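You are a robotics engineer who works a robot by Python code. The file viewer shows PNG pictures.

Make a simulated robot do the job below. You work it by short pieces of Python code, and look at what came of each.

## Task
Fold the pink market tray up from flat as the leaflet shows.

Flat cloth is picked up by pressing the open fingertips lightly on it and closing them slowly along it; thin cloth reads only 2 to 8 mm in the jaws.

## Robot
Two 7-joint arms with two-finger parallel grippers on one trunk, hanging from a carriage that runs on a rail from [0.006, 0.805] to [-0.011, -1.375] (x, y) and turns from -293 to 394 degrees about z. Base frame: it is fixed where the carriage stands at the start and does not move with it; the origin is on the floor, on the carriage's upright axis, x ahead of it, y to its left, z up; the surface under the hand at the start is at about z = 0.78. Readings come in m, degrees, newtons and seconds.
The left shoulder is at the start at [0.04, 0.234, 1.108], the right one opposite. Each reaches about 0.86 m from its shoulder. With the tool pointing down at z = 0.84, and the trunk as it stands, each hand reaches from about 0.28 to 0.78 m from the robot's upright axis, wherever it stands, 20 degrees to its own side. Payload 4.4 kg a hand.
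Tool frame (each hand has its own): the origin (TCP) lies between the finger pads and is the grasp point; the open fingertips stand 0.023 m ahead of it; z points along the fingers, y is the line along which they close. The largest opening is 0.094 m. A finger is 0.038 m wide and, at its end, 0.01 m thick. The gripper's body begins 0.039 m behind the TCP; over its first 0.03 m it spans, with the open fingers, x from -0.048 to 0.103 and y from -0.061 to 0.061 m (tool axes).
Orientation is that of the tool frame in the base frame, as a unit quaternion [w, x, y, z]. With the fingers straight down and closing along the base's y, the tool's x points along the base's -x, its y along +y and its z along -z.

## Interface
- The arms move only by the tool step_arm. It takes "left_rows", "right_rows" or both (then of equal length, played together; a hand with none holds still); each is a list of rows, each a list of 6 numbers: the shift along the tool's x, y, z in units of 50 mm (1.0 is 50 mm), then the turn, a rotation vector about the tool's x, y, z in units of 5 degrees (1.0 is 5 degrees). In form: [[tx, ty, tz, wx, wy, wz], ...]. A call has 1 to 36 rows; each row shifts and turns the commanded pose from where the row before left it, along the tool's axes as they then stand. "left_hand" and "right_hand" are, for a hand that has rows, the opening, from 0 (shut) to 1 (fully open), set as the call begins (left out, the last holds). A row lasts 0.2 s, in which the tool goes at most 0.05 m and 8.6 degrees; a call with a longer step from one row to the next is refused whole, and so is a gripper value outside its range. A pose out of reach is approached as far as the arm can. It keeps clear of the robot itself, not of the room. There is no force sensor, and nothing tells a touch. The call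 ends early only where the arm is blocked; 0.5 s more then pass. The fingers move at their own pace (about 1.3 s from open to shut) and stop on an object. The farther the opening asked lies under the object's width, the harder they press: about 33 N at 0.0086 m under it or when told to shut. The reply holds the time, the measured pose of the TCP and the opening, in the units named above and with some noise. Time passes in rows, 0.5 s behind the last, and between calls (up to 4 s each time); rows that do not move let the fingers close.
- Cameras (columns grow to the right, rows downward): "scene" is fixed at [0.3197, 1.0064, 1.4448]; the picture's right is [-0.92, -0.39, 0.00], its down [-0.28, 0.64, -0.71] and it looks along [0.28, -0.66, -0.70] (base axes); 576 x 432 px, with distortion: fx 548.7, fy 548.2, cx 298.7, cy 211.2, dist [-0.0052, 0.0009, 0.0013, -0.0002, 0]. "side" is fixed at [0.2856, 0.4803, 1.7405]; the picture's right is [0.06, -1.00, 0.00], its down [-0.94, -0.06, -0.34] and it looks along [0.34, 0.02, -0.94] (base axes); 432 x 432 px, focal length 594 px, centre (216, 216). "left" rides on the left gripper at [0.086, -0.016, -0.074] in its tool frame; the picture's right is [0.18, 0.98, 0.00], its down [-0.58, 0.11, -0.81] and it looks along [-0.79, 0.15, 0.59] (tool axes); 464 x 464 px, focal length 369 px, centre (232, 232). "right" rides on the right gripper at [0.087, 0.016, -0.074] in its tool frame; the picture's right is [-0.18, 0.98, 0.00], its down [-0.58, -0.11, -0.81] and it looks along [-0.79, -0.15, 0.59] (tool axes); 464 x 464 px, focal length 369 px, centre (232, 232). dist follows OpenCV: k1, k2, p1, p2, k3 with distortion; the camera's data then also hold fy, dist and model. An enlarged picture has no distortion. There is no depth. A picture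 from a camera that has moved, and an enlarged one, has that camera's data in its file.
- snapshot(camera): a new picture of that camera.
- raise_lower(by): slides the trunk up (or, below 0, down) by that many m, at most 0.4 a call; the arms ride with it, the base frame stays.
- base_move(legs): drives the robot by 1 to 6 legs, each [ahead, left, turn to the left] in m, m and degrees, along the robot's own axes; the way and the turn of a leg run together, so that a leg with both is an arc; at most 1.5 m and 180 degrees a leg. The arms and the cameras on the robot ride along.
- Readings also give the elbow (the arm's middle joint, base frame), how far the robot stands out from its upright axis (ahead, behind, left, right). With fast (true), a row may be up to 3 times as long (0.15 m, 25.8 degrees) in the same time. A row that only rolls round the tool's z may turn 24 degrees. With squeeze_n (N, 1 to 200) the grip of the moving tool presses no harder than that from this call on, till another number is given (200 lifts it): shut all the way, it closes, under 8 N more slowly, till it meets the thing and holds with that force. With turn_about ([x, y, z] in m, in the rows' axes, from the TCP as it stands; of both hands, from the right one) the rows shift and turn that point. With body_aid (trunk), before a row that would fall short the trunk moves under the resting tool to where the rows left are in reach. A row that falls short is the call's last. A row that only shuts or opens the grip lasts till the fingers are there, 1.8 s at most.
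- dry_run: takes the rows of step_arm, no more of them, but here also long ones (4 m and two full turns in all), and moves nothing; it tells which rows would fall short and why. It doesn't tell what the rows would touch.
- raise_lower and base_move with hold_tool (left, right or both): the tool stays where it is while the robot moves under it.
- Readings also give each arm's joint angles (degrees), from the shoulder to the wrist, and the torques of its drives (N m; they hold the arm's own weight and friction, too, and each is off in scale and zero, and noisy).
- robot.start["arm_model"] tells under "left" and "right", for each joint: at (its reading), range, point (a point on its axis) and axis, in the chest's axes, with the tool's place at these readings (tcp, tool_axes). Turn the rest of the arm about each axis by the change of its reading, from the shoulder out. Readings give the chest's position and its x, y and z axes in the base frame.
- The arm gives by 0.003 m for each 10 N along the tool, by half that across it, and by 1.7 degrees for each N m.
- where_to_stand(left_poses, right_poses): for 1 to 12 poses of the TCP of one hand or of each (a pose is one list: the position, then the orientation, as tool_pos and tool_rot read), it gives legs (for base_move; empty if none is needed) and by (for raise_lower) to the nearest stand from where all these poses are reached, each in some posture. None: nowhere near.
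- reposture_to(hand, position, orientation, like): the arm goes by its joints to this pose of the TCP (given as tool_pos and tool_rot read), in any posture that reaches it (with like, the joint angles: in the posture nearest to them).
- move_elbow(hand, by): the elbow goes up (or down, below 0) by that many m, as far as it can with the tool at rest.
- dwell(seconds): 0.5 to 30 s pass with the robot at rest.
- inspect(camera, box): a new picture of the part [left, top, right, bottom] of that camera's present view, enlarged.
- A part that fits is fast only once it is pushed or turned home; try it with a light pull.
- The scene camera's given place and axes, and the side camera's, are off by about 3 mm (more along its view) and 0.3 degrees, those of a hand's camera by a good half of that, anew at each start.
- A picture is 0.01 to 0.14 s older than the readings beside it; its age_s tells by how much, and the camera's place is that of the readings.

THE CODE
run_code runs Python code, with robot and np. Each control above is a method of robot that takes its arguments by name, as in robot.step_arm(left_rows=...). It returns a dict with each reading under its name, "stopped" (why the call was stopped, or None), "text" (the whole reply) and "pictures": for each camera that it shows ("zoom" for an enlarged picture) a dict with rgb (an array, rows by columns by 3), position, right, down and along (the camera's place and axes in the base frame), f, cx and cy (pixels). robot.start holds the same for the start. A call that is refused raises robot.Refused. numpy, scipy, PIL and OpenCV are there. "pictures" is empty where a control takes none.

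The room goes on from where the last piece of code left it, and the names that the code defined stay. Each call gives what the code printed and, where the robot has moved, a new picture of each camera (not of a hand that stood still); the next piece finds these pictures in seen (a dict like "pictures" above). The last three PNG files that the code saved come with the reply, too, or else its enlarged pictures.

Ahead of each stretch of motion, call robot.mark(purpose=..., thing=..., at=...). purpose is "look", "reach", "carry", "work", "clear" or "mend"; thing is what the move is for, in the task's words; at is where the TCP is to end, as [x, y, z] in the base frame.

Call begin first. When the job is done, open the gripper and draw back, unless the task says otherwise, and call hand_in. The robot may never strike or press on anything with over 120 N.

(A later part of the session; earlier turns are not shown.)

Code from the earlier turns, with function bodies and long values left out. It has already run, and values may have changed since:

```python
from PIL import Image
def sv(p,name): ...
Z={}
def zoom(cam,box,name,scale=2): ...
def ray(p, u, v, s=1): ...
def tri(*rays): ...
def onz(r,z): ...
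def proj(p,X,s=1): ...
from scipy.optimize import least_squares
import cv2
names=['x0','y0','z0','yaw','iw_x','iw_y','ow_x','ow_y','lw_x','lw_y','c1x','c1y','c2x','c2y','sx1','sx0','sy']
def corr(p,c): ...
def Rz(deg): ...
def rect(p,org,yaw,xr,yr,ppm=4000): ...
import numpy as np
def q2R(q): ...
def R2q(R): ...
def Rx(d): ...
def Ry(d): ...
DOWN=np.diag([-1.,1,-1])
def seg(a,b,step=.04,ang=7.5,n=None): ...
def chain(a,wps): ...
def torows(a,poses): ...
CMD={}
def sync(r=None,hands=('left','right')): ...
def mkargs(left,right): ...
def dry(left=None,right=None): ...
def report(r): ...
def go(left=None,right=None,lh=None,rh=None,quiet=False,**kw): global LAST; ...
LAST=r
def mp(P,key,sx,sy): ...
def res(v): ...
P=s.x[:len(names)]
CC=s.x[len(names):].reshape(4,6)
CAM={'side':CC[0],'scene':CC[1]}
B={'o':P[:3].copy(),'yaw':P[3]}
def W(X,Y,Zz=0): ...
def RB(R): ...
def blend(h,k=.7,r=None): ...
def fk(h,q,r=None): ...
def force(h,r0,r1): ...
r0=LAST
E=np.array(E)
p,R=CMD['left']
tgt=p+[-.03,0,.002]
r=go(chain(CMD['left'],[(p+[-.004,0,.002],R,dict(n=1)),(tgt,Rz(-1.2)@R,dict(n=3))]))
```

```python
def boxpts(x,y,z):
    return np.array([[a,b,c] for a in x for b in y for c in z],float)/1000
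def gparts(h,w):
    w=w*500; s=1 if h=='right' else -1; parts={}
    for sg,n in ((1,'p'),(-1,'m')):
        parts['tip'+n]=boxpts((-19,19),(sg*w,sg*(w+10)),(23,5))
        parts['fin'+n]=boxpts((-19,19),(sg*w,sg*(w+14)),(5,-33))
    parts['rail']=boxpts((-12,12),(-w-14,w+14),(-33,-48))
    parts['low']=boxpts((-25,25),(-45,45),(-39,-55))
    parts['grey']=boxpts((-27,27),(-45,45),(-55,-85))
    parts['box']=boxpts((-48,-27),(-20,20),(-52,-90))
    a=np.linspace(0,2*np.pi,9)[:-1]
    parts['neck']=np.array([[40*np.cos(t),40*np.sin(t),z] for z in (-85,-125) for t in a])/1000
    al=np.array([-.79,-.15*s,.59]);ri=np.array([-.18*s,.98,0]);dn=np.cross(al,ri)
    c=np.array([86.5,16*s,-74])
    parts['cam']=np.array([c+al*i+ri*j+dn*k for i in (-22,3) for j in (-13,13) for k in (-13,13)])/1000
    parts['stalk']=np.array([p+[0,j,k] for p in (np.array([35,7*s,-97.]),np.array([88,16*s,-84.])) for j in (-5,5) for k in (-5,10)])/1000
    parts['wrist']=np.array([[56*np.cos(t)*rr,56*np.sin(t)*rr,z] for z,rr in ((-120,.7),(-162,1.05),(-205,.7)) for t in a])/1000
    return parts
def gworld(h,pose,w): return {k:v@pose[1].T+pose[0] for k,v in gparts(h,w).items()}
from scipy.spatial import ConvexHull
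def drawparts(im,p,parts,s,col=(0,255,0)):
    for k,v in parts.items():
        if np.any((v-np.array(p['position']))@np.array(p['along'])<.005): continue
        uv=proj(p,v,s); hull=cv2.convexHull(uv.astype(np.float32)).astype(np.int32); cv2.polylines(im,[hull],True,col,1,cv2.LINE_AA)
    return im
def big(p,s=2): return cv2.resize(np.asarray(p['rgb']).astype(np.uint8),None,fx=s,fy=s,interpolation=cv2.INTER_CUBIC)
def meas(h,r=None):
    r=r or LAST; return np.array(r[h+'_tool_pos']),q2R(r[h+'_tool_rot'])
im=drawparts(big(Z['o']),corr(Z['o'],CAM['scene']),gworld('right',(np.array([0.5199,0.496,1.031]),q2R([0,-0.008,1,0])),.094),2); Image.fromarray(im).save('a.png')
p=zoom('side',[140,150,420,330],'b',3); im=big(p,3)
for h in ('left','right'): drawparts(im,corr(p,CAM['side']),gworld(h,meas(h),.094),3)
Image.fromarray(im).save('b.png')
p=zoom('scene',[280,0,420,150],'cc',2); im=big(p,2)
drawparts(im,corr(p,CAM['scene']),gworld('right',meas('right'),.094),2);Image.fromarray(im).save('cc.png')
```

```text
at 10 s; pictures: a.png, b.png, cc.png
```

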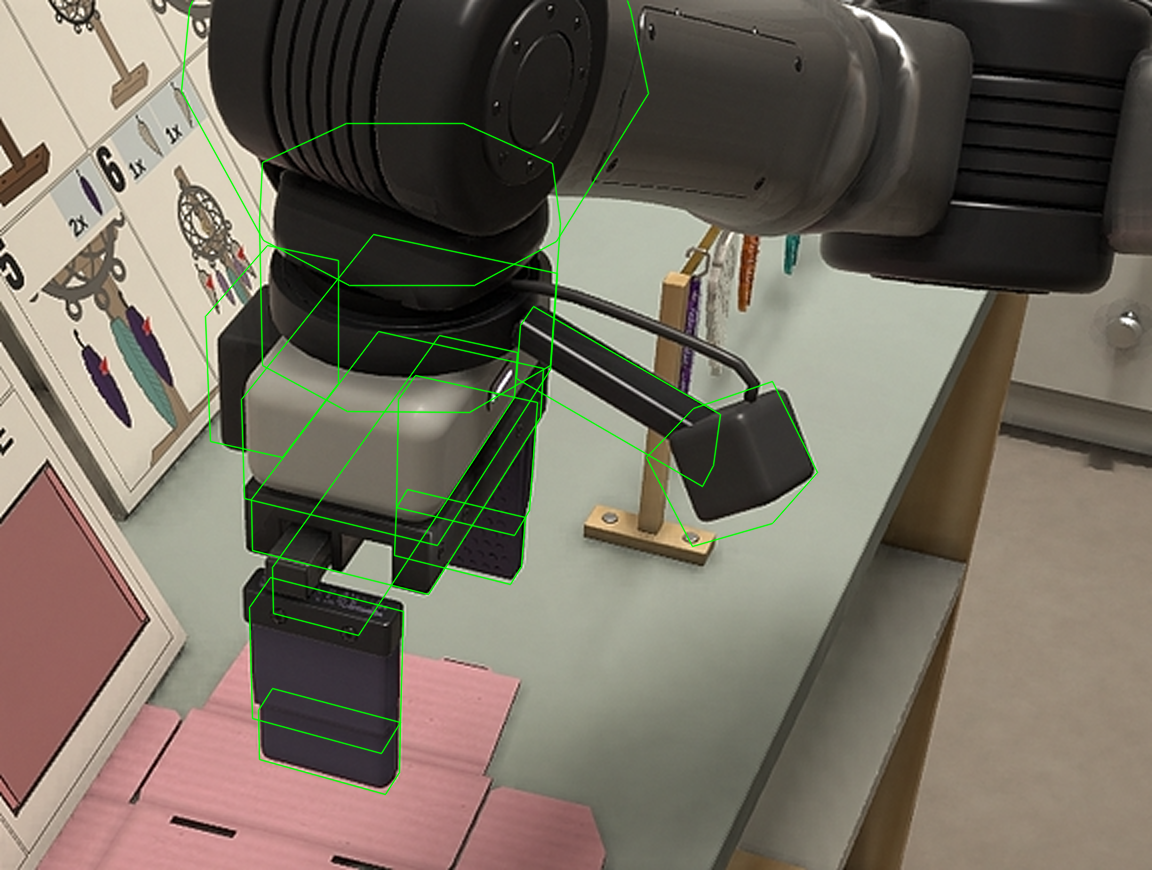

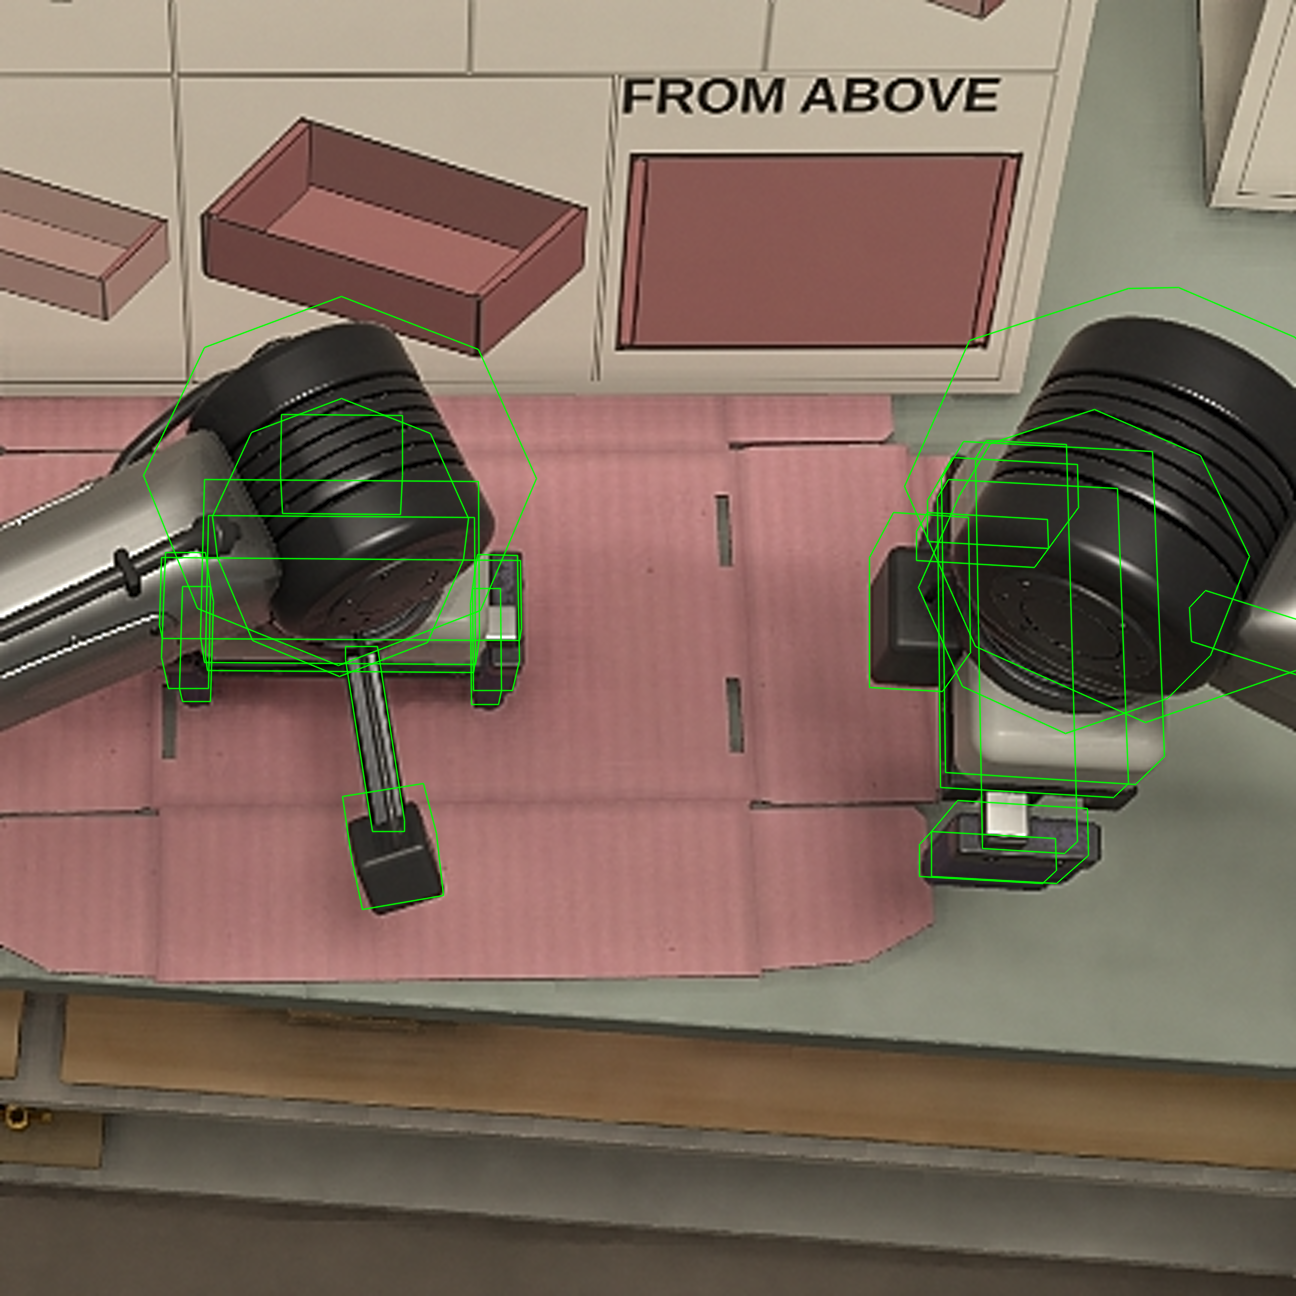

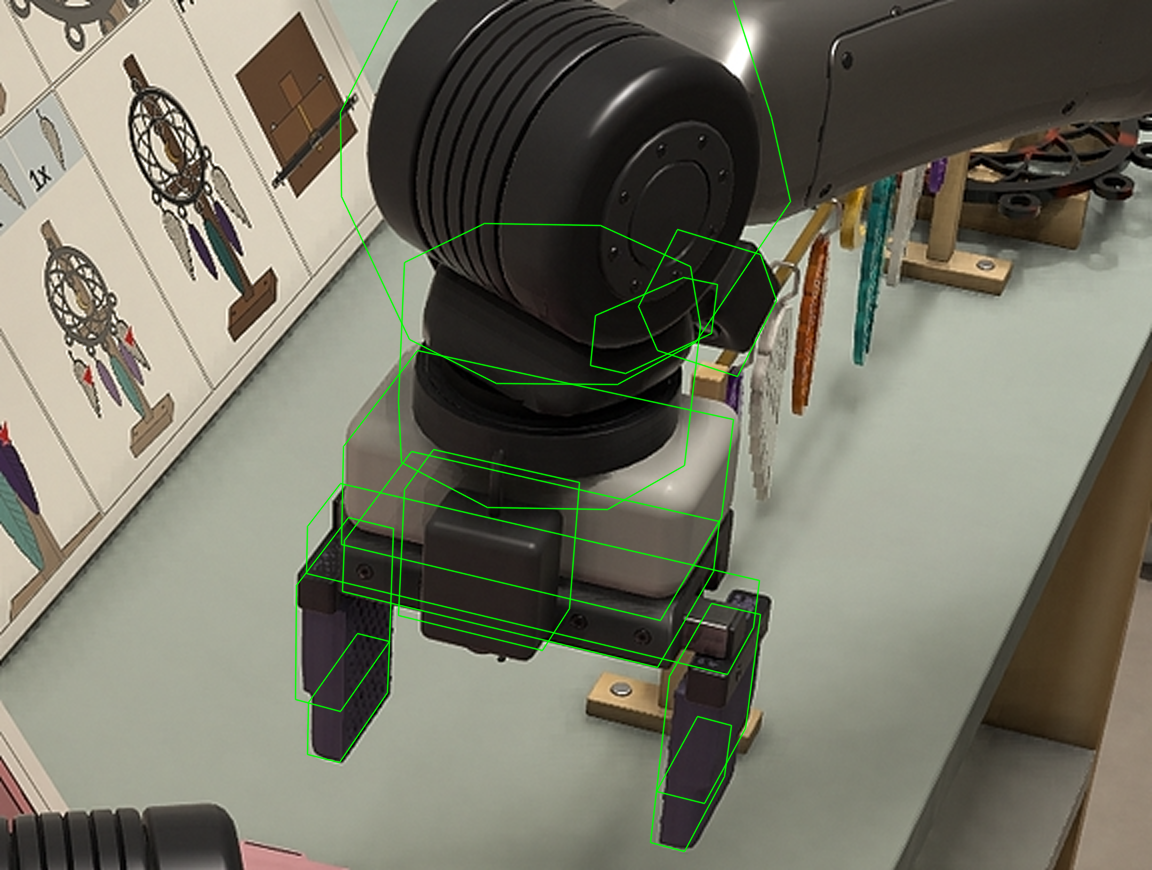

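```python
_res=res
s=least_squares(lambda v:np.r_[_res(v),(v[2]-.7835)/.0006],np.r_[P,CC.ravel()],x_scale='jac')
P=s.x[:len(names)];CC=s.x[len(names):].reshape(4,6); CAM={'side':CC[0],'scene':CC[1]}
print(dict(zip(names,np.round(P,4))))
def fitblank(pts):
    def f(v):
        Q=P.copy();Q[0],Q[1],Q[3]=v
        return np.concatenate([proj(corr(Z[pic],CAM[cam]),mp(Q,key,sx,sy),2)-[u,vv] for pic,cam,u,vv,key,sx,sy in pts])
    s=least_squares(f,[B['o'][0],B['o'][1],B['yaw']],x_scale=[.001,.001,.2]); print(s.x,np.abs(s.fun).max())
    B['o']=np.array([s.x[0],s.x[1],P[2]]);B['yaw']=s.x[2]
fitblank([('c2','side',92,284,'iw',1,1),('c2','side',304,261,'ow',1,1),('c2','side',289,678,'ow',-1,1),('c2','side',301,821,'c1',-1,1),('d2','side',545,196,'ow',1,-1),('d2','side',323,253,'s1',1,-1),('d2','side',576,753,'c1',-1,-1),('d2','side',374,813,'lw',-1,-1),('g2','scene',787,796,'iw',1,1)])
def toB(p): return (np.asarray(p)-B['o'])@Rz(B['yaw'])*1000
LF0=[onz(ray(corr(Z['c'],CAM['side']),210,142,2),.7845),onz(ray(corr(Z['d'],CAM['side']),676,91,2),.7845)]
LF1=[onz(ray(corr(Z['c2'],CAM['side']),206,193,2),.7845),onz(ray(corr(Z['d2'],CAM['side']),678,135,2),.7845)]
print(LF0,LF1,toB(LF1[0]),toB(LF1[1]),'left tcp',toB(meas('left')[0]))
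from scipy.optimize import nnls
def cdist(A,Bq):
    D=(A[:,None]-Bq[None]).reshape(-1,3)*1000
    M=np.vstack([D.T,np.ones(len(D))*1e3]); x,_=nnls(M,np.r_[0,0,0,1e3],maxiter=2000)
    return np.linalg.norm(D.T@x/x.sum())
def mind(pa,pb,skip=()):
    best=(1e9,)
    for ka,a in pa.items():
        if ka in skip: continue
        ca=a.mean(0);ra=np.linalg.norm(a-ca,axis=1).max()
        for kb,b in pb.items():
            cb=b.mean(0);rb=np.linalg.norm(b-cb,axis=1).max()
            if (np.linalg.norm(ca-cb)-ra-rb)*1000>best[0]: continue
            d=cdist(a,b)
            if d<best[0]: best=(round(d,1),ka,kb)
    return best
leaf={'leaf':np.array([W(X,Y,z) for Y in (-216,207) for X,z in ((89,0),(89+143,258),(250,0))])}
Lw=gworld('left',meas('left'),.094)
def pose_at(R,local,world): return (np.array(world)-R@np.array(local)/1000,R)
out=[]
for yaw in (90,60,45,30,0):
  for tx in (0,10,20,30):   # wrist toward -Y
    for ty in (0,10,20):  # wrist toward the robot
      for w in (0,.094):
        R=RB(Rx(tx)@Ry(-ty)@Rz(yaw)@DOWN)
        g=gworld('right',(np.zeros(3),R),w); tips=np.vstack([g['tipp'],g['tipm']]); T=tips@Rz(B['yaw'])
        n=np.array([np.cos(np.radians(29)),0,-np.sin(np.radians(29))]); sc_=T@n
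        c=T[sc_>sc_.max()-.0005]; c=c[np.argmax(c[:,1])]
        dz=.004-T[:,2].min(); zc=c[2]+dz
        if zc>.04: continue
        off=np.array([.089+zc*.554-c[0],-.008-c[1],dz])
        pose=(B['o']+Rz(B['yaw'])@off,R); g=gworld('right',pose,w)
        a=mind(g,Lw); b=mind(g,leaf,skip=('tipp','tipm','finp','finm'))
        out.append((min(a[0],b[0]*2),yaw,tx,ty,w,round(zc*1000),a,b))
for o in sorted(out,key=lambda o:-o[0])[:14]: print(o)
```

```text
{'x0': np.float64(0.6117), 'y0': np.float64(0.4659), 'z0': np.float64(0.7833), 'yaw': np.float64(3.8933), 'iw_x': np.float64(0.0608), 'iw_y': np.float64(0.2387), 'ow_x': np.float64(0.0679), 'ow_y': np.float64(0.1718), 'lw_x': np.float64(0.1295), 'lw_y': np.float64(0.1054), 'c1x': np.float64(0.1119), 'c1y': np.float64(0.167), 'c2x': np.float64(0.1251), 'c2y': np.float64(0.1419), 'sx1': np.float64(0.0491), 'sx0': np.float64(0.0213), 'sy': np.float64(0.0995)}
[0.5955 0.465  4.204 ] 1.7464129118844767
[array([0.6895, 0.6761, 0.7845]), array([0.7144, 0.2564, 0.7845])] [array([0.6717, 0.6753, 0.7845]), array([0.699 , 0.256 , 0.7845])] [ 91.4108 204.1209   1.1888] [  87.9618 -216.0026    1.1888] left tcp [-10.2812  39.6553  23.0888]
(np.float64(20.1), 0, 0, 0, 0.094, 4, (np.float64(20.1), 'wrist', 'wrist'), (np.float64(11.0), 'box', 'leaf'))
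(np.float64(16.2), 60, 20, 10, 0, 18, (np.float64(16.2), 'low', 'box'), (np.float64(9.1), 'low', 'leaf'))
(np.float64(15.3), 60, 30, 20, 0, 26, (np.float64(15.3), 'low', 'finm'), (np.float64(17.4), 'low', 'leaf'))
(np.float64(14.4), 45, 30, 10, 0, 21, (np.float64(18.6), 'low', 'finm'), (np.float64(7.2), 'low', 'leaf'))
(np.float64(12.4), 45, 20, 10, 0, 18, (np.float64(12.4), 'low', 'grey'), (np.float64(11.2), 'low', 'leaf'))
(np.float64(11.6), 60, 30, 10, 0, 23, (np.float64(25.2), 'low', 'finm'), (np.float64(5.8), 'low', 'leaf'))
(np.float64(10.4), 30, 30, 10, 0, 18, (np.float64(10.4), 'low', 'grey'), (np.float64(10.5), 'low', 'leaf'))
(np.float64(9.3), 45, 30, 20, 0, 25, (np.float64(9.3), 'low', 'finm'), (np.float64(18.4), 'low', 'leaf'))
(np.float64(9.3), 0, 0, 10, 0.094, 11, (np.float64(9.3), 'wrist', 'wrist'), (np.float64(24.7), 'box', 'leaf'))
(np.float64(8.4), 90, 30, 10, 0, 7, (np.float64(8.4), 'grey', 'grey'), (np.float64(6.0), 'low', 'leaf'))
(np.float64(8.2), 60, 20, 20, 0, 24, (np.float64(8.2), 'grey', 'grey'), (np.float64(20.9), 'low', 'leaf'))
(np.float64(7.8), 30, 20, 0, 0, 10, (np.float64(13.8), 'grey', 'grey'), (np.float64(3.9), 'low', 'leaf'))
(np.float64(7.4), 0, 30, 0, 0, 4, (np.float64(10.7), 'cam', 'grey'), (np.float64(3.7), 'box', 'leaf'))
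(np.float64(6.3), 30, 10, 0, 0, 7, (np.float64(6.3), 'low', 'box'), (np.float64(7.5), 'low', 'leaf'))
at 10 s; pictures: none, as the robot has not moved
```

```python
def leafpose(tx,ty,Yp,gap,zlow=6):
    n=np.array([np.cos(np.radians(29)),0,-np.sin(np.radians(29))])
    def sc2(yaw):
        R=Rz(yaw)@Rx(tx)@Ry(-ty)@DOWN; g=gworld('right',(np.zeros(3),R),.094); return R,g,(g['tipp']@n).max(),(g['tipm']@n).max()
    ys=np.linspace(-15,15,301); yaw=ys[np.argmin([abs(sc2(y)[2]-sc2(y)[3]) for y in ys])]
    R,g,a,b=sc2(yaw); dz=zlow/1000-min(g['tipp'][:,2].min(),g['tipm'][:,2].min())
    dx=((.0897-gap/1000)*n[0]+.0012*n[2]-a-dz*n[2])/n[0]; dy=Yp/1000-g['tipp'][:,1].mean()
    Rl=Rz(B['yaw']-.47)
    return (B['o']+Rl@np.array([dx,dy,dz]),Rl@R),yaw
for tx,ty,Yp in [(0,2,0),(6,3,5),(8,3,5),(10,3,5),(10,3,10),(12,3,10)]:
    pose,yaw=leafpose(tx,ty,Yp,4); g=gworld('right',pose,.094)
    o=[mind(g,Lw),mind(g,leaf,skip=('tipp','tipm','finp','finm'))]
    g2=gworld('right',(pose[0]+[.02,0,0],pose[1]),.094)
    for d in (0,.02,.04,.06,.09):
        o.append(mind(g2,gworld('left',(meas('left')[0]-[d,0,0],meas('left')[1]),.094)))
    print(tx,ty,Yp,round(yaw,1),[(float(a[0]),)+a[1:] for a in o])
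```

```text
0 2 0 0.0 [(6.3, 'wrist', 'wrist'), (17.5, 'box', 'leaf'), (14.5, 'cam', 'grey'), (15.5, 'cam', 'grey'), (16.9, 'cam', 'grey'), (28.9, 'cam', 'grey'), (54.6, 'cam', 'box')]
6 3 5 -3.3 [(10.7, 'cam', 'grey'), (19.1, 'box', 'leaf'), (11.7, 'cam', 'grey'), (12.7, 'cam', 'grey'), (15.3, 'cam', 'grey'), (30.5, 'cam', 'grey'), (54.6, 'cam', 'box')]
8 3 5 -4.5 [(11.7, 'cam', 'grey'), (19.4, 'box', 'leaf'), (12.7, 'cam', 'grey'), (13.7, 'cam', 'grey'), (16.8, 'cam', 'grey'), (32.1, 'cam', 'grey'), (55.9, 'cam', 'box')]
10 3 5 -5.6 [(12.7, 'cam', 'grey'), (19.6, 'box', 'leaf'), (13.7, 'cam', 'grey'), (14.7, 'cam', 'grey'), (18.7, 'cam', 'grey'), (34.1, 'cam', 'grey'), (57.3, 'cam', 'box')]
10 3 10 -5.6 [(7.9, 'cam', 'grey'), (19.6, 'box', 'leaf'), (8.9, 'cam', 'grey'), (9.9, 'cam', 'grey'), (15.0, 'cam', 'grey'), (32.0, 'cam', 'grey'), (53.6, 'cam', 'box')]
12 3 10 -6.8 [(8.6, 'cam', 'grey'), (19.9, 'box', 'leaf'), (9.6, 'cam', 'grey'), (10.6, 'cam', 'grey'), (17.2, 'cam', 'grey'), (33.9, 'cam', 'grey'), (54.9, 'cam', 'box')]
at 10 s; pictures: none, as the robot has not moved
```

```python
blend('right',.5)
pose,yaw=leafpose(8,3,3,4,zlow=7); print(pose[0],toB(pose[0]))
Rp=chain(CMD['right'],[(pose[0]+[-.035,-.10,.075],Rz(25)@pose[1],dict(ang=8.2)),(pose[0]+[-.012,-.04,.018],pose[1],dict(ang=8.2)),(pose[0],pose[1],dict(n=3))])
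for q in Rp:
    g=gworld('right',q,.094); print(q[0],mind(g,Lw),mind(g,leaf))
push=seg(Rp[-1],(pose[0]+Rz(3.6)@[.0225,0,0],pose[1]),n=4)
dry(None,Rp+push);
```

```text
[0.6726 0.4197 0.822 ] [ 73.6027 -50.8229  38.6625]
[0.5531 0.3012 0.9175] (np.float64(99.0), 'box', 'wrist') (np.float64(127.0), 'tipm', 'leaf')
[0.5636 0.3035 0.9149] (np.float64(95.0), 'box', 'wrist') (np.float64(115.9), 'tipm', 'leaf')
[0.5742 0.3058 0.9124] (np.float64(89.9), 'box', 'wrist') (np.float64(105.6), 'tipm', 'leaf')
[0.5848 0.3081 0.9098] (np.float64(88.9), 'box', 'wrist') (np.float64(96.0), 'tipm', 'leaf')
[0.5953 0.3104 0.9072] (np.float64(89.0), 'tipp', 'rail') (np.float64(87.2), 'tipm', 'leaf')
[0.6059 0.3128 0.9047] (np.float64(81.6), 'tipp', 'rail') (np.float64(79.1), 'tipm', 'leaf')
[0.6165 0.3151 0.9021] (np.float64(76.5), 'tipp', 'rail') (np.float64(71.6), 'tipm', 'leaf')
[0.627  0.3174 0.8995] (np.float64(73.5), 'tipp', 'rail') (np.float64(64.8), 'tipm', 'leaf')
[0.6376 0.3197 0.897 ] (np.float64(75.5), 'tipp', 'rail') (np.float64(58.5), 'tipm', 'leaf')
[0.6433 0.3347 0.8827] (np.float64(59.4), 'tipp', 'rail') (np.float64(50.0), 'tipm', 'leaf')
[0.6491 0.3497 0.8685] (np.float64(44.1), 'tipp', 'finm') (np.float64(41.7), 'tipm', 'leaf')
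[0.6548 0.3647 0.8542] (np.float64(34.7), 'tipp', 'finm') (np.float64(33.8), 'tipm', 'leaf')
[0.6606 0.3797 0.84  ] (np.float64(37.6), 'finp', 'grey') (np.float64(25.2), 'tipp', 'leaf')
[0.6646 0.393  0.834 ] (np.float64(35.6), 'finp', 'grey') (np.float64(17.9), 'tipp', 'leaf')
[0.6686 0.4064 0.828 ] (np.float64(27.9), 'cam', 'grey') (np.float64(10.7), 'tipp', 'leaf')
[0.6726 0.4197 0.822 ] (np.float64(13.8), 'cam', 'grey') (np.float64(3.4), 'tipp', 'leaf')
every row is in reach
at 10 s; pictures: scene, side
```

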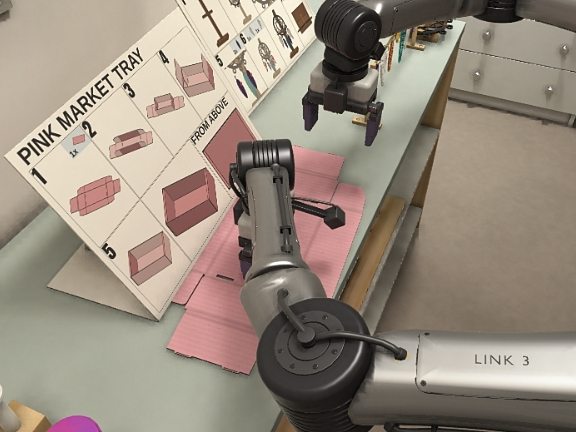

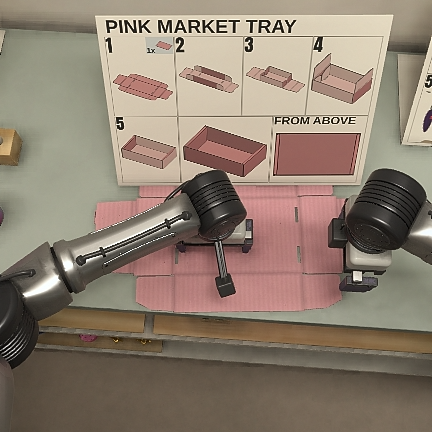

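```python
robot.mark(purpose='mend',thing='leaflet',at=list(pose[0]))
p,R=CMD['left']
Lp=[(p,R)]*(len(Rp)-2)+seg((p,R),(p+[.002,0,-.0035],R),n=2)
r=go(Lp,Rp); rR0=r
print(force('left',r0,r),r['left_joint torques'],r['right_joint torques'])
```

```text
left pos [0.581  0.5044 0.8067] err mm [-0.5 -1.3  5.8] deg [ 0.01 -0.34  0.28] w 0.0935 q [72.3, 15.1, -85.0, 76.2, 73.0, -86.0, 62.9]
right pos [0.6708 0.4192 0.8201] err mm [-1.8 -0.5 -1.9] deg [ 0.06  0.31 -0.15] w 0.094 q [74.0, 10.8, -80.3, 54.8, 77.1, -78.7, 44.7]
[-4.2617  0.2187 14.7811] [15.08, 1.51, 3.29, -1.65, -0.68, 0.42, 0.09] [28.25, -1.71, 9.16, 0.73, 0.04, 0.47, 0.06]
at 13 s; pictures: scene, right, side
```

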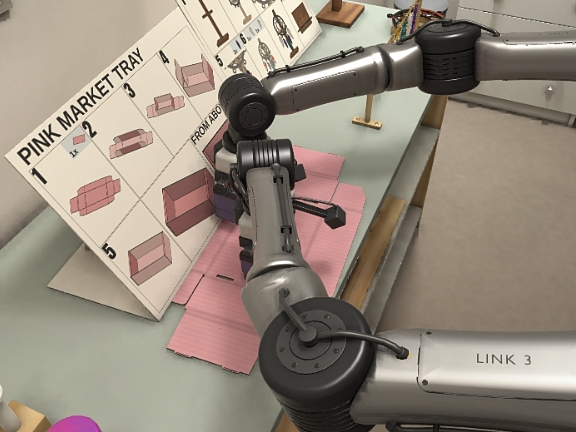

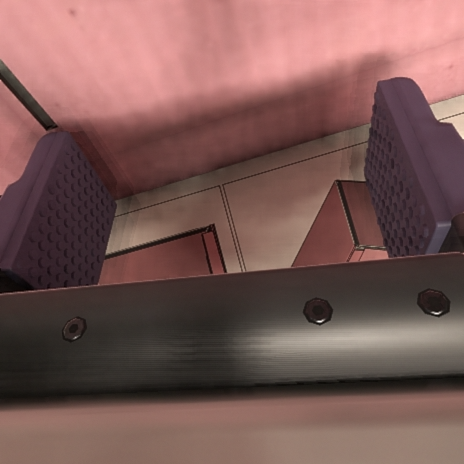

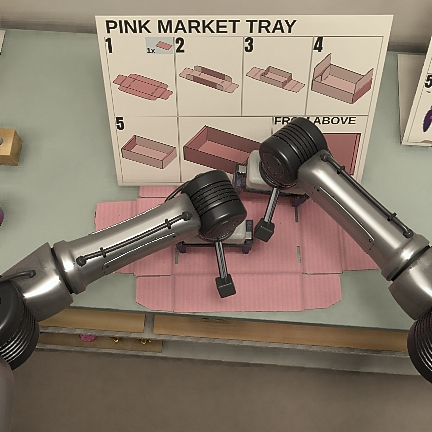

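```python
blend('right',.6)
p,R=CMD['right']; tgt=p+Rz(3.6)@[.025,0,.001]
robot.mark(purpose='mend',thing='leaflet',at=list(tgt))
r=go(None,seg((p,R),(tgt,R),n=5))
print(force('left',r0,r),force('right',rR0,r),r['right_joint torques'])
zoom('side',[80,140,400,320],'a',3);
```

```text
left pos [0.5853 0.5049 0.8061] err mm [ 3.8 -0.8  5.2] deg [ 0.02 -0.8   0.28] w 0.0937 q [72.4, 15.0, -85.0, 75.5, 72.7, -85.7, 62.5]
right pos [0.6919 0.4229 0.8232] err mm [-4.6  1.9  1.4] deg [0.68 0.37 1.24] w 0.094 q [75.0, 6.4, -78.9, 44.4, 78.5, -78.6, 37.2]
[ 7.8894  0.4158 12.0381] [-13.6264   0.0399   8.6195] [27.33, 0.77, 7.65, -3.66, -1.51, 2.26, 0.68]
at 15 s; pictures: scene, right, left, side, a.png
```

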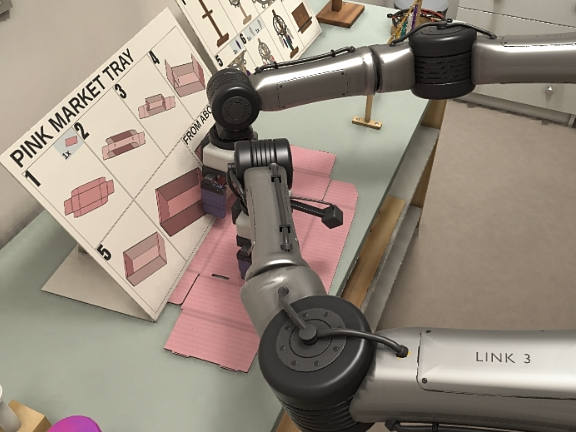

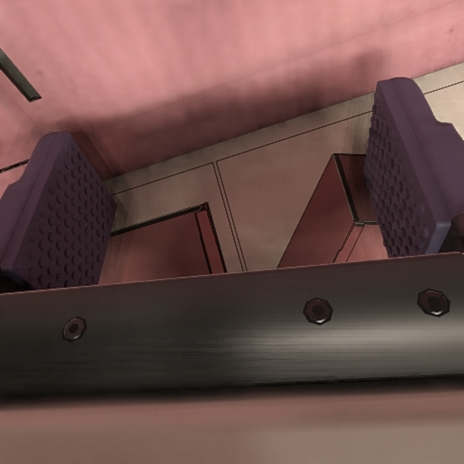

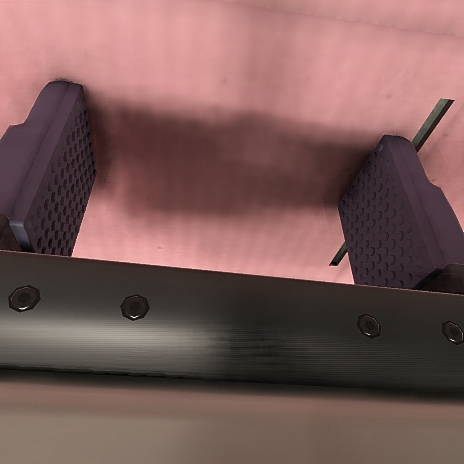

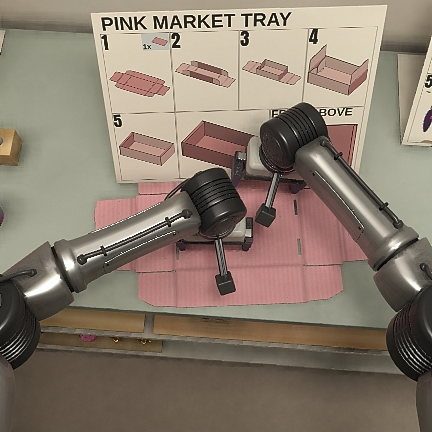

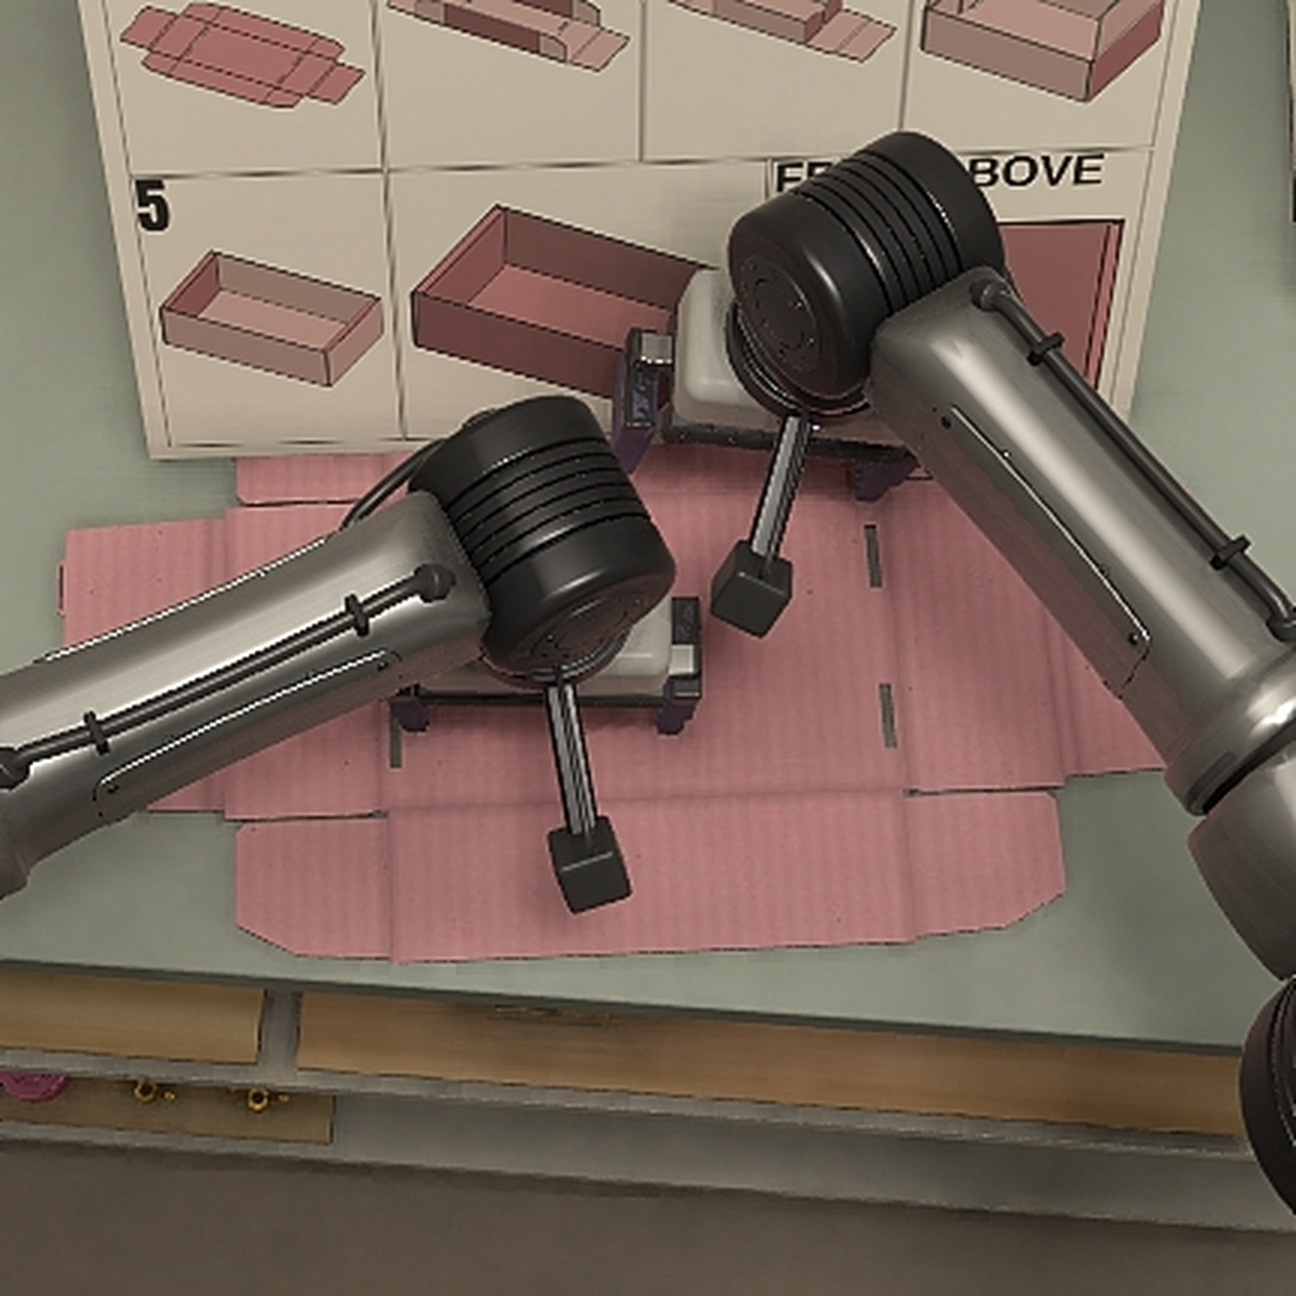

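```python
zoom('side',[80,150,240,310],'c3'); zoom('scene',[140,285,188,327],'a'); zoom('right',[100,130,220,250],'b')
print(r['left_joint torques'])
```

```text
[12.42, -0.16, 2.46, 2.36, 1.27, -0.63, 0.07]
at 15 s; pictures: c3.png, a.png, b.png
```

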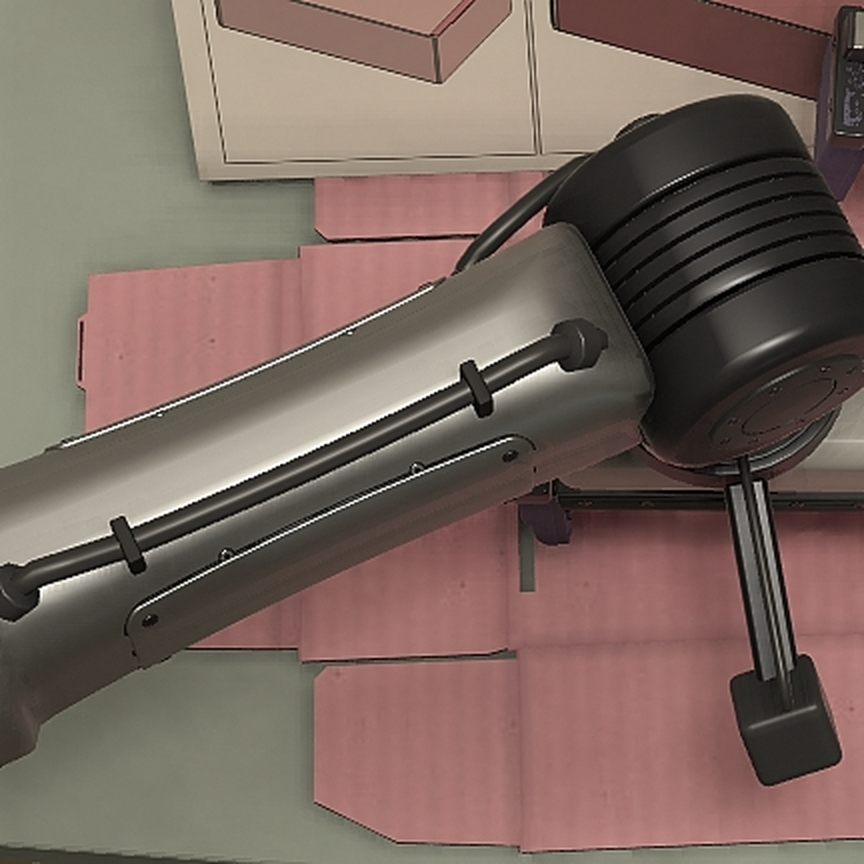

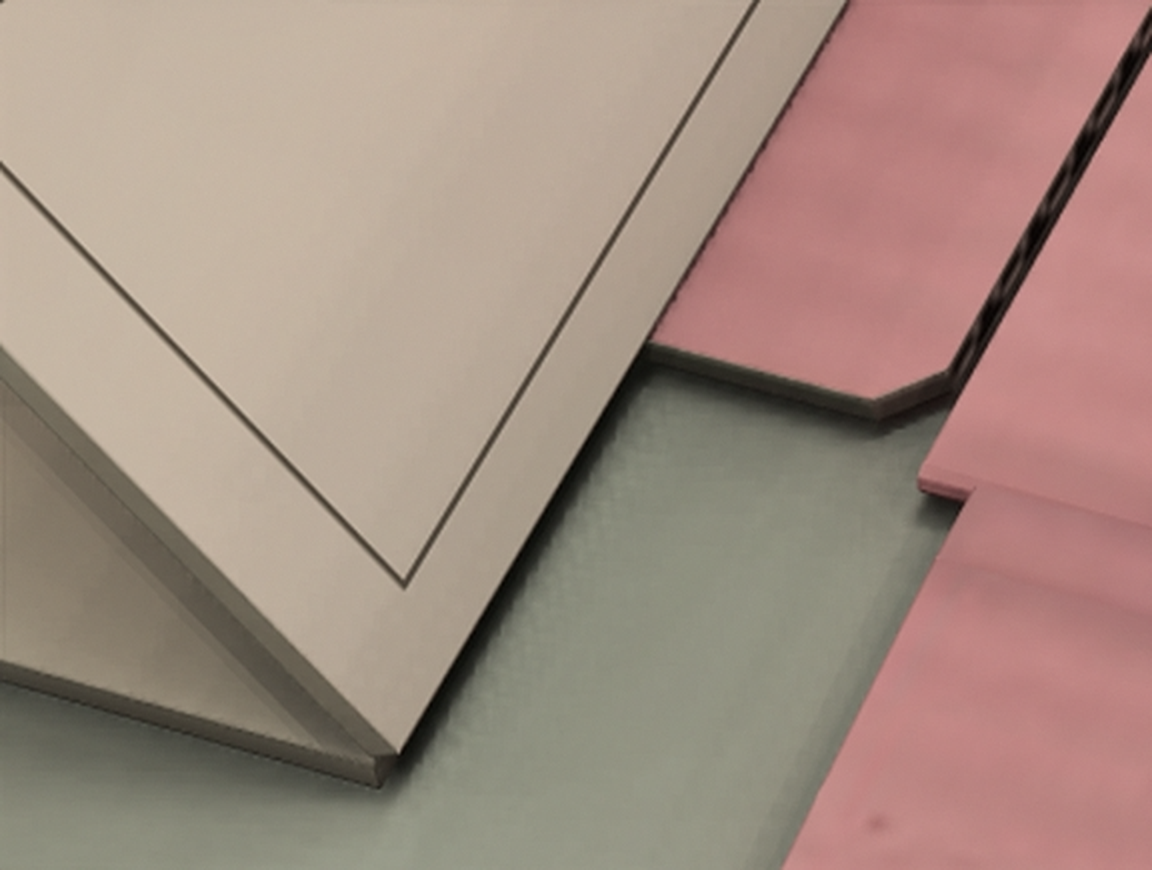

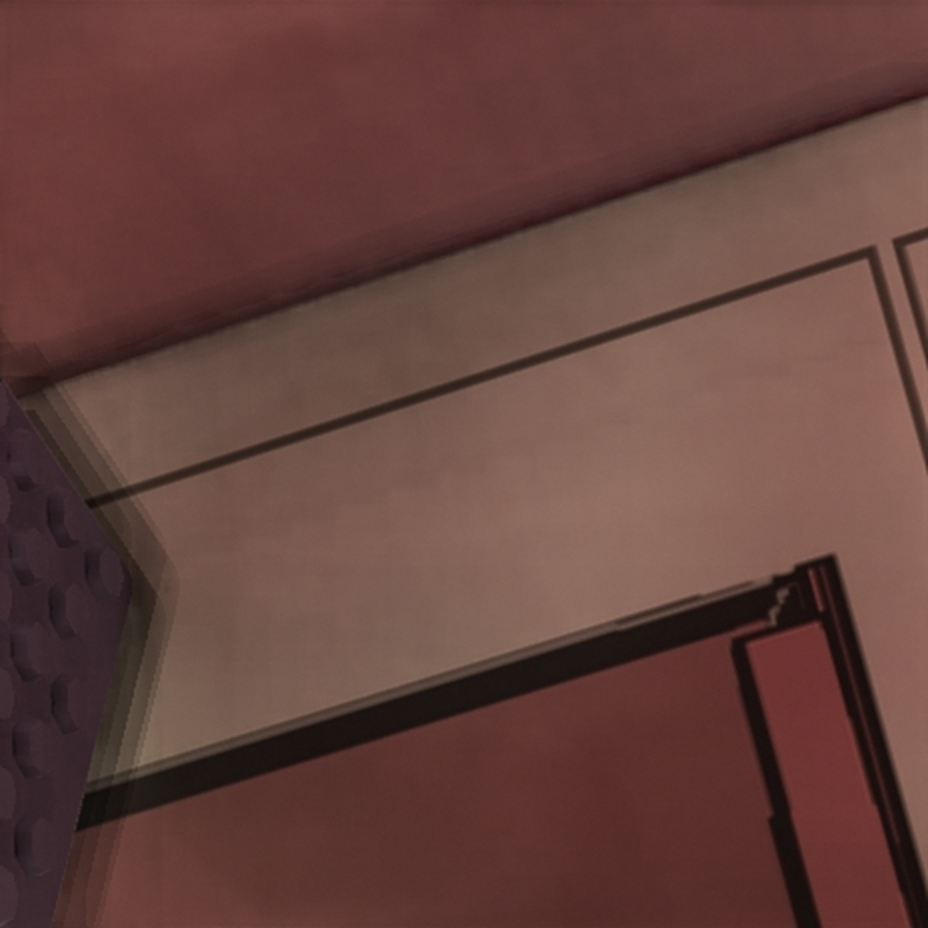

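```python
pa=corr(Z['a'],CAM['scene'])
fitblank([('c3','side',90,276,'iw',1,1),('c3','side',300,247,'ow',1,1),('c3','side',301,661,'ow',-1,1),('c3','side',314,802,'c1',-1,1),('c3','side',521,852,'lw',-1,1),('c3','side',398,843,'c2',-1,1),('a','scene',920,476,'ow',1,1)])
def onplane(r,p0,n):
    o,d=r; return o+d*((p0-o)@n)/(d@n)
nY=Rz(B['yaw'])[:,1]
for name,uv in dict(ear_corner_top=(875,402),ear_corner_bot=(875,420),ear_junc_top=(652,343),ear_junc_bot=(648,360)).items():
    print(name,toB(onplane(ray(pa,*uv,2),W(0,167),nY)))
for name,uv in dict(outer_top=(920,476),ear_cham=(948,371)).items(): print(name,toB(onz(ray(pa,*uv,2),B['o'][2])))
x,e=tri(ray(pa,399,753,2),ray(corr(Z['c3'],CAM['side']),199,181,2)); print('face corner',toB(x),e)
x2,e=tri(ray(pa,652,343,2),ray(corr(Z['c3'],CAM['side']),315,178,2)); print('junction',toB(x2),e)
x2,e=tri(ray(pa,875,402,2),ray(corr(Z['c3'],CAM['side']),315,230,2)); print('ear corner',toB(x2),e)
x2,e=tri(ray(pa,920,476,2),ray(corr(Z['c3'],CAM['side']),300,247,2)); print('outer corner',toB(x2),e)
x2,e=tri(ray(pa,404,587,2),ray(corr(Z['c3'],CAM['side']),224,163,2)); print('print corner',toB(x2),e)
for name,uv in dict(face_front=(399,753),face_back=(374,752),base_top=(378,760),base_bot=(379,788),base_top_back=(0,660),base_bot_back=(0,685),face_up=(0,345),face_up_back=(0,378)).items():
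    print(name,toB(onplane(ray(pa,*uv,2),x,nY)))
zoom('scene',[35,270,83,306],'b');
```

```text
[0.6059 0.4652 5.9484] 1.8019920800140312
ear_corner_top [ 73.7658 167.       0.0472]
ear_corner_bot [ 74.1386 167.      -2.2631]
ear_junc_top [ 91.1186 167.      -0.0892]
ear_junc_bot [ 91.8448 167.      -2.4204]
outer_top [ 68.0039 171.7599   0.    ]
ear_cham [ 70.0408 163.0197   0.    ]
face corner [ 91.1871 204.2857   1.8164] [1.1229628488297018e-05, 1.122962848830611e-05]
junction [ 91.1073 167.2381   0.3554] [0.00018342136257130291, 0.00018342136257125843]
ear corner [ 73.4306 167.2367   0.3903] [0.0001631490452901645, 0.00016314904529011605]
outer corner [ 67.7223 172.0034   0.3761] [0.00010382241058346178, 0.00010382241058362494]
print corner [ 94.3715 195.3837   7.8905] [0.00012444763092528613, 0.00012444763092539295]
face_front [ 91.1761 204.2857   1.8133]
face_back [ 93.2288 204.2857   1.0249]
base_top [ 93.1044 204.2857   0.1143]
base_bot [ 93.7537 204.2857  -3.5684]
base_top_back [122.226  204.2857  -0.6176]
base_bot_back [122.9786 204.2857  -3.9675]
face_up [113.1378 204.2857  39.8346]
face_up_back [114.0569 204.2857  35.7437]
at 15 s; pictures: b.png
```

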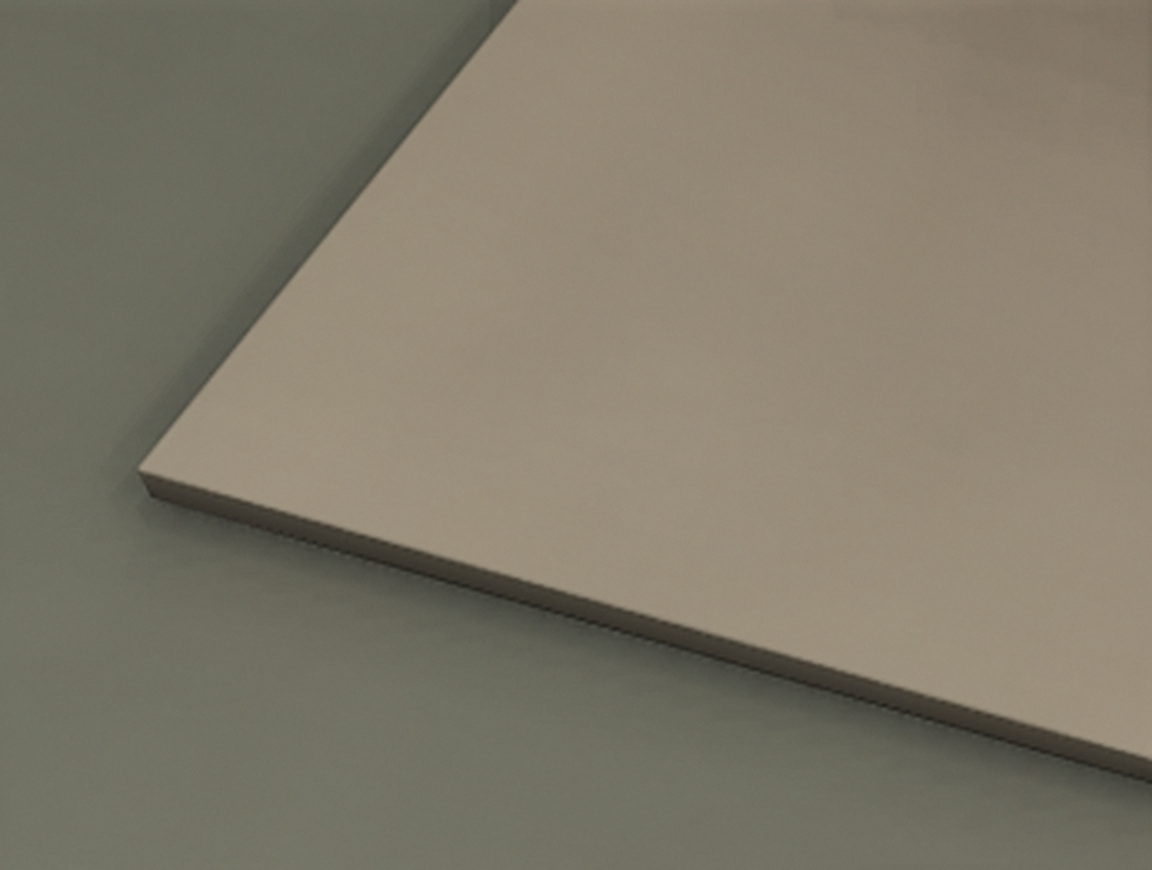

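```python
pb=corr(Z['b'],CAM['scene'])
nL=Rz(B['yaw']-.48)[:,1]
for name,pp,uv in [('front top',pa,(378,760)),('front bot',pa,(379,788)),('mid top',pa,(0,660)),('b top',pb,(1151,760)),('b bot',pb,(1151,783)),('back top',pb,(139,469)),('back bot',pb,(152,497))]:
    print(name,toB(onplane(ray(pp,*uv,2),x,nL)))
zoom('scene',[225,92,273,128],'a2'); zoom('scene',[150,335,198,371],'a3'); zoom('left',[384,80,464,160],'a4')
```

```text
front top [ 93.1186 204.2695   0.0849]
front bot [ 93.7728 204.2641  -3.6079]
mid top [122.4775 204.0236  -1.0936]
b top [210.3049 203.2878  -1.1662]
b bot [211.1523 203.2807  -3.9043]
back top [282.8426 202.6801  -1.2232]
back bot [283.0053 202.6787  -4.1651]
at 15 s; pictures: a2.png, a3.png, a4.png
```

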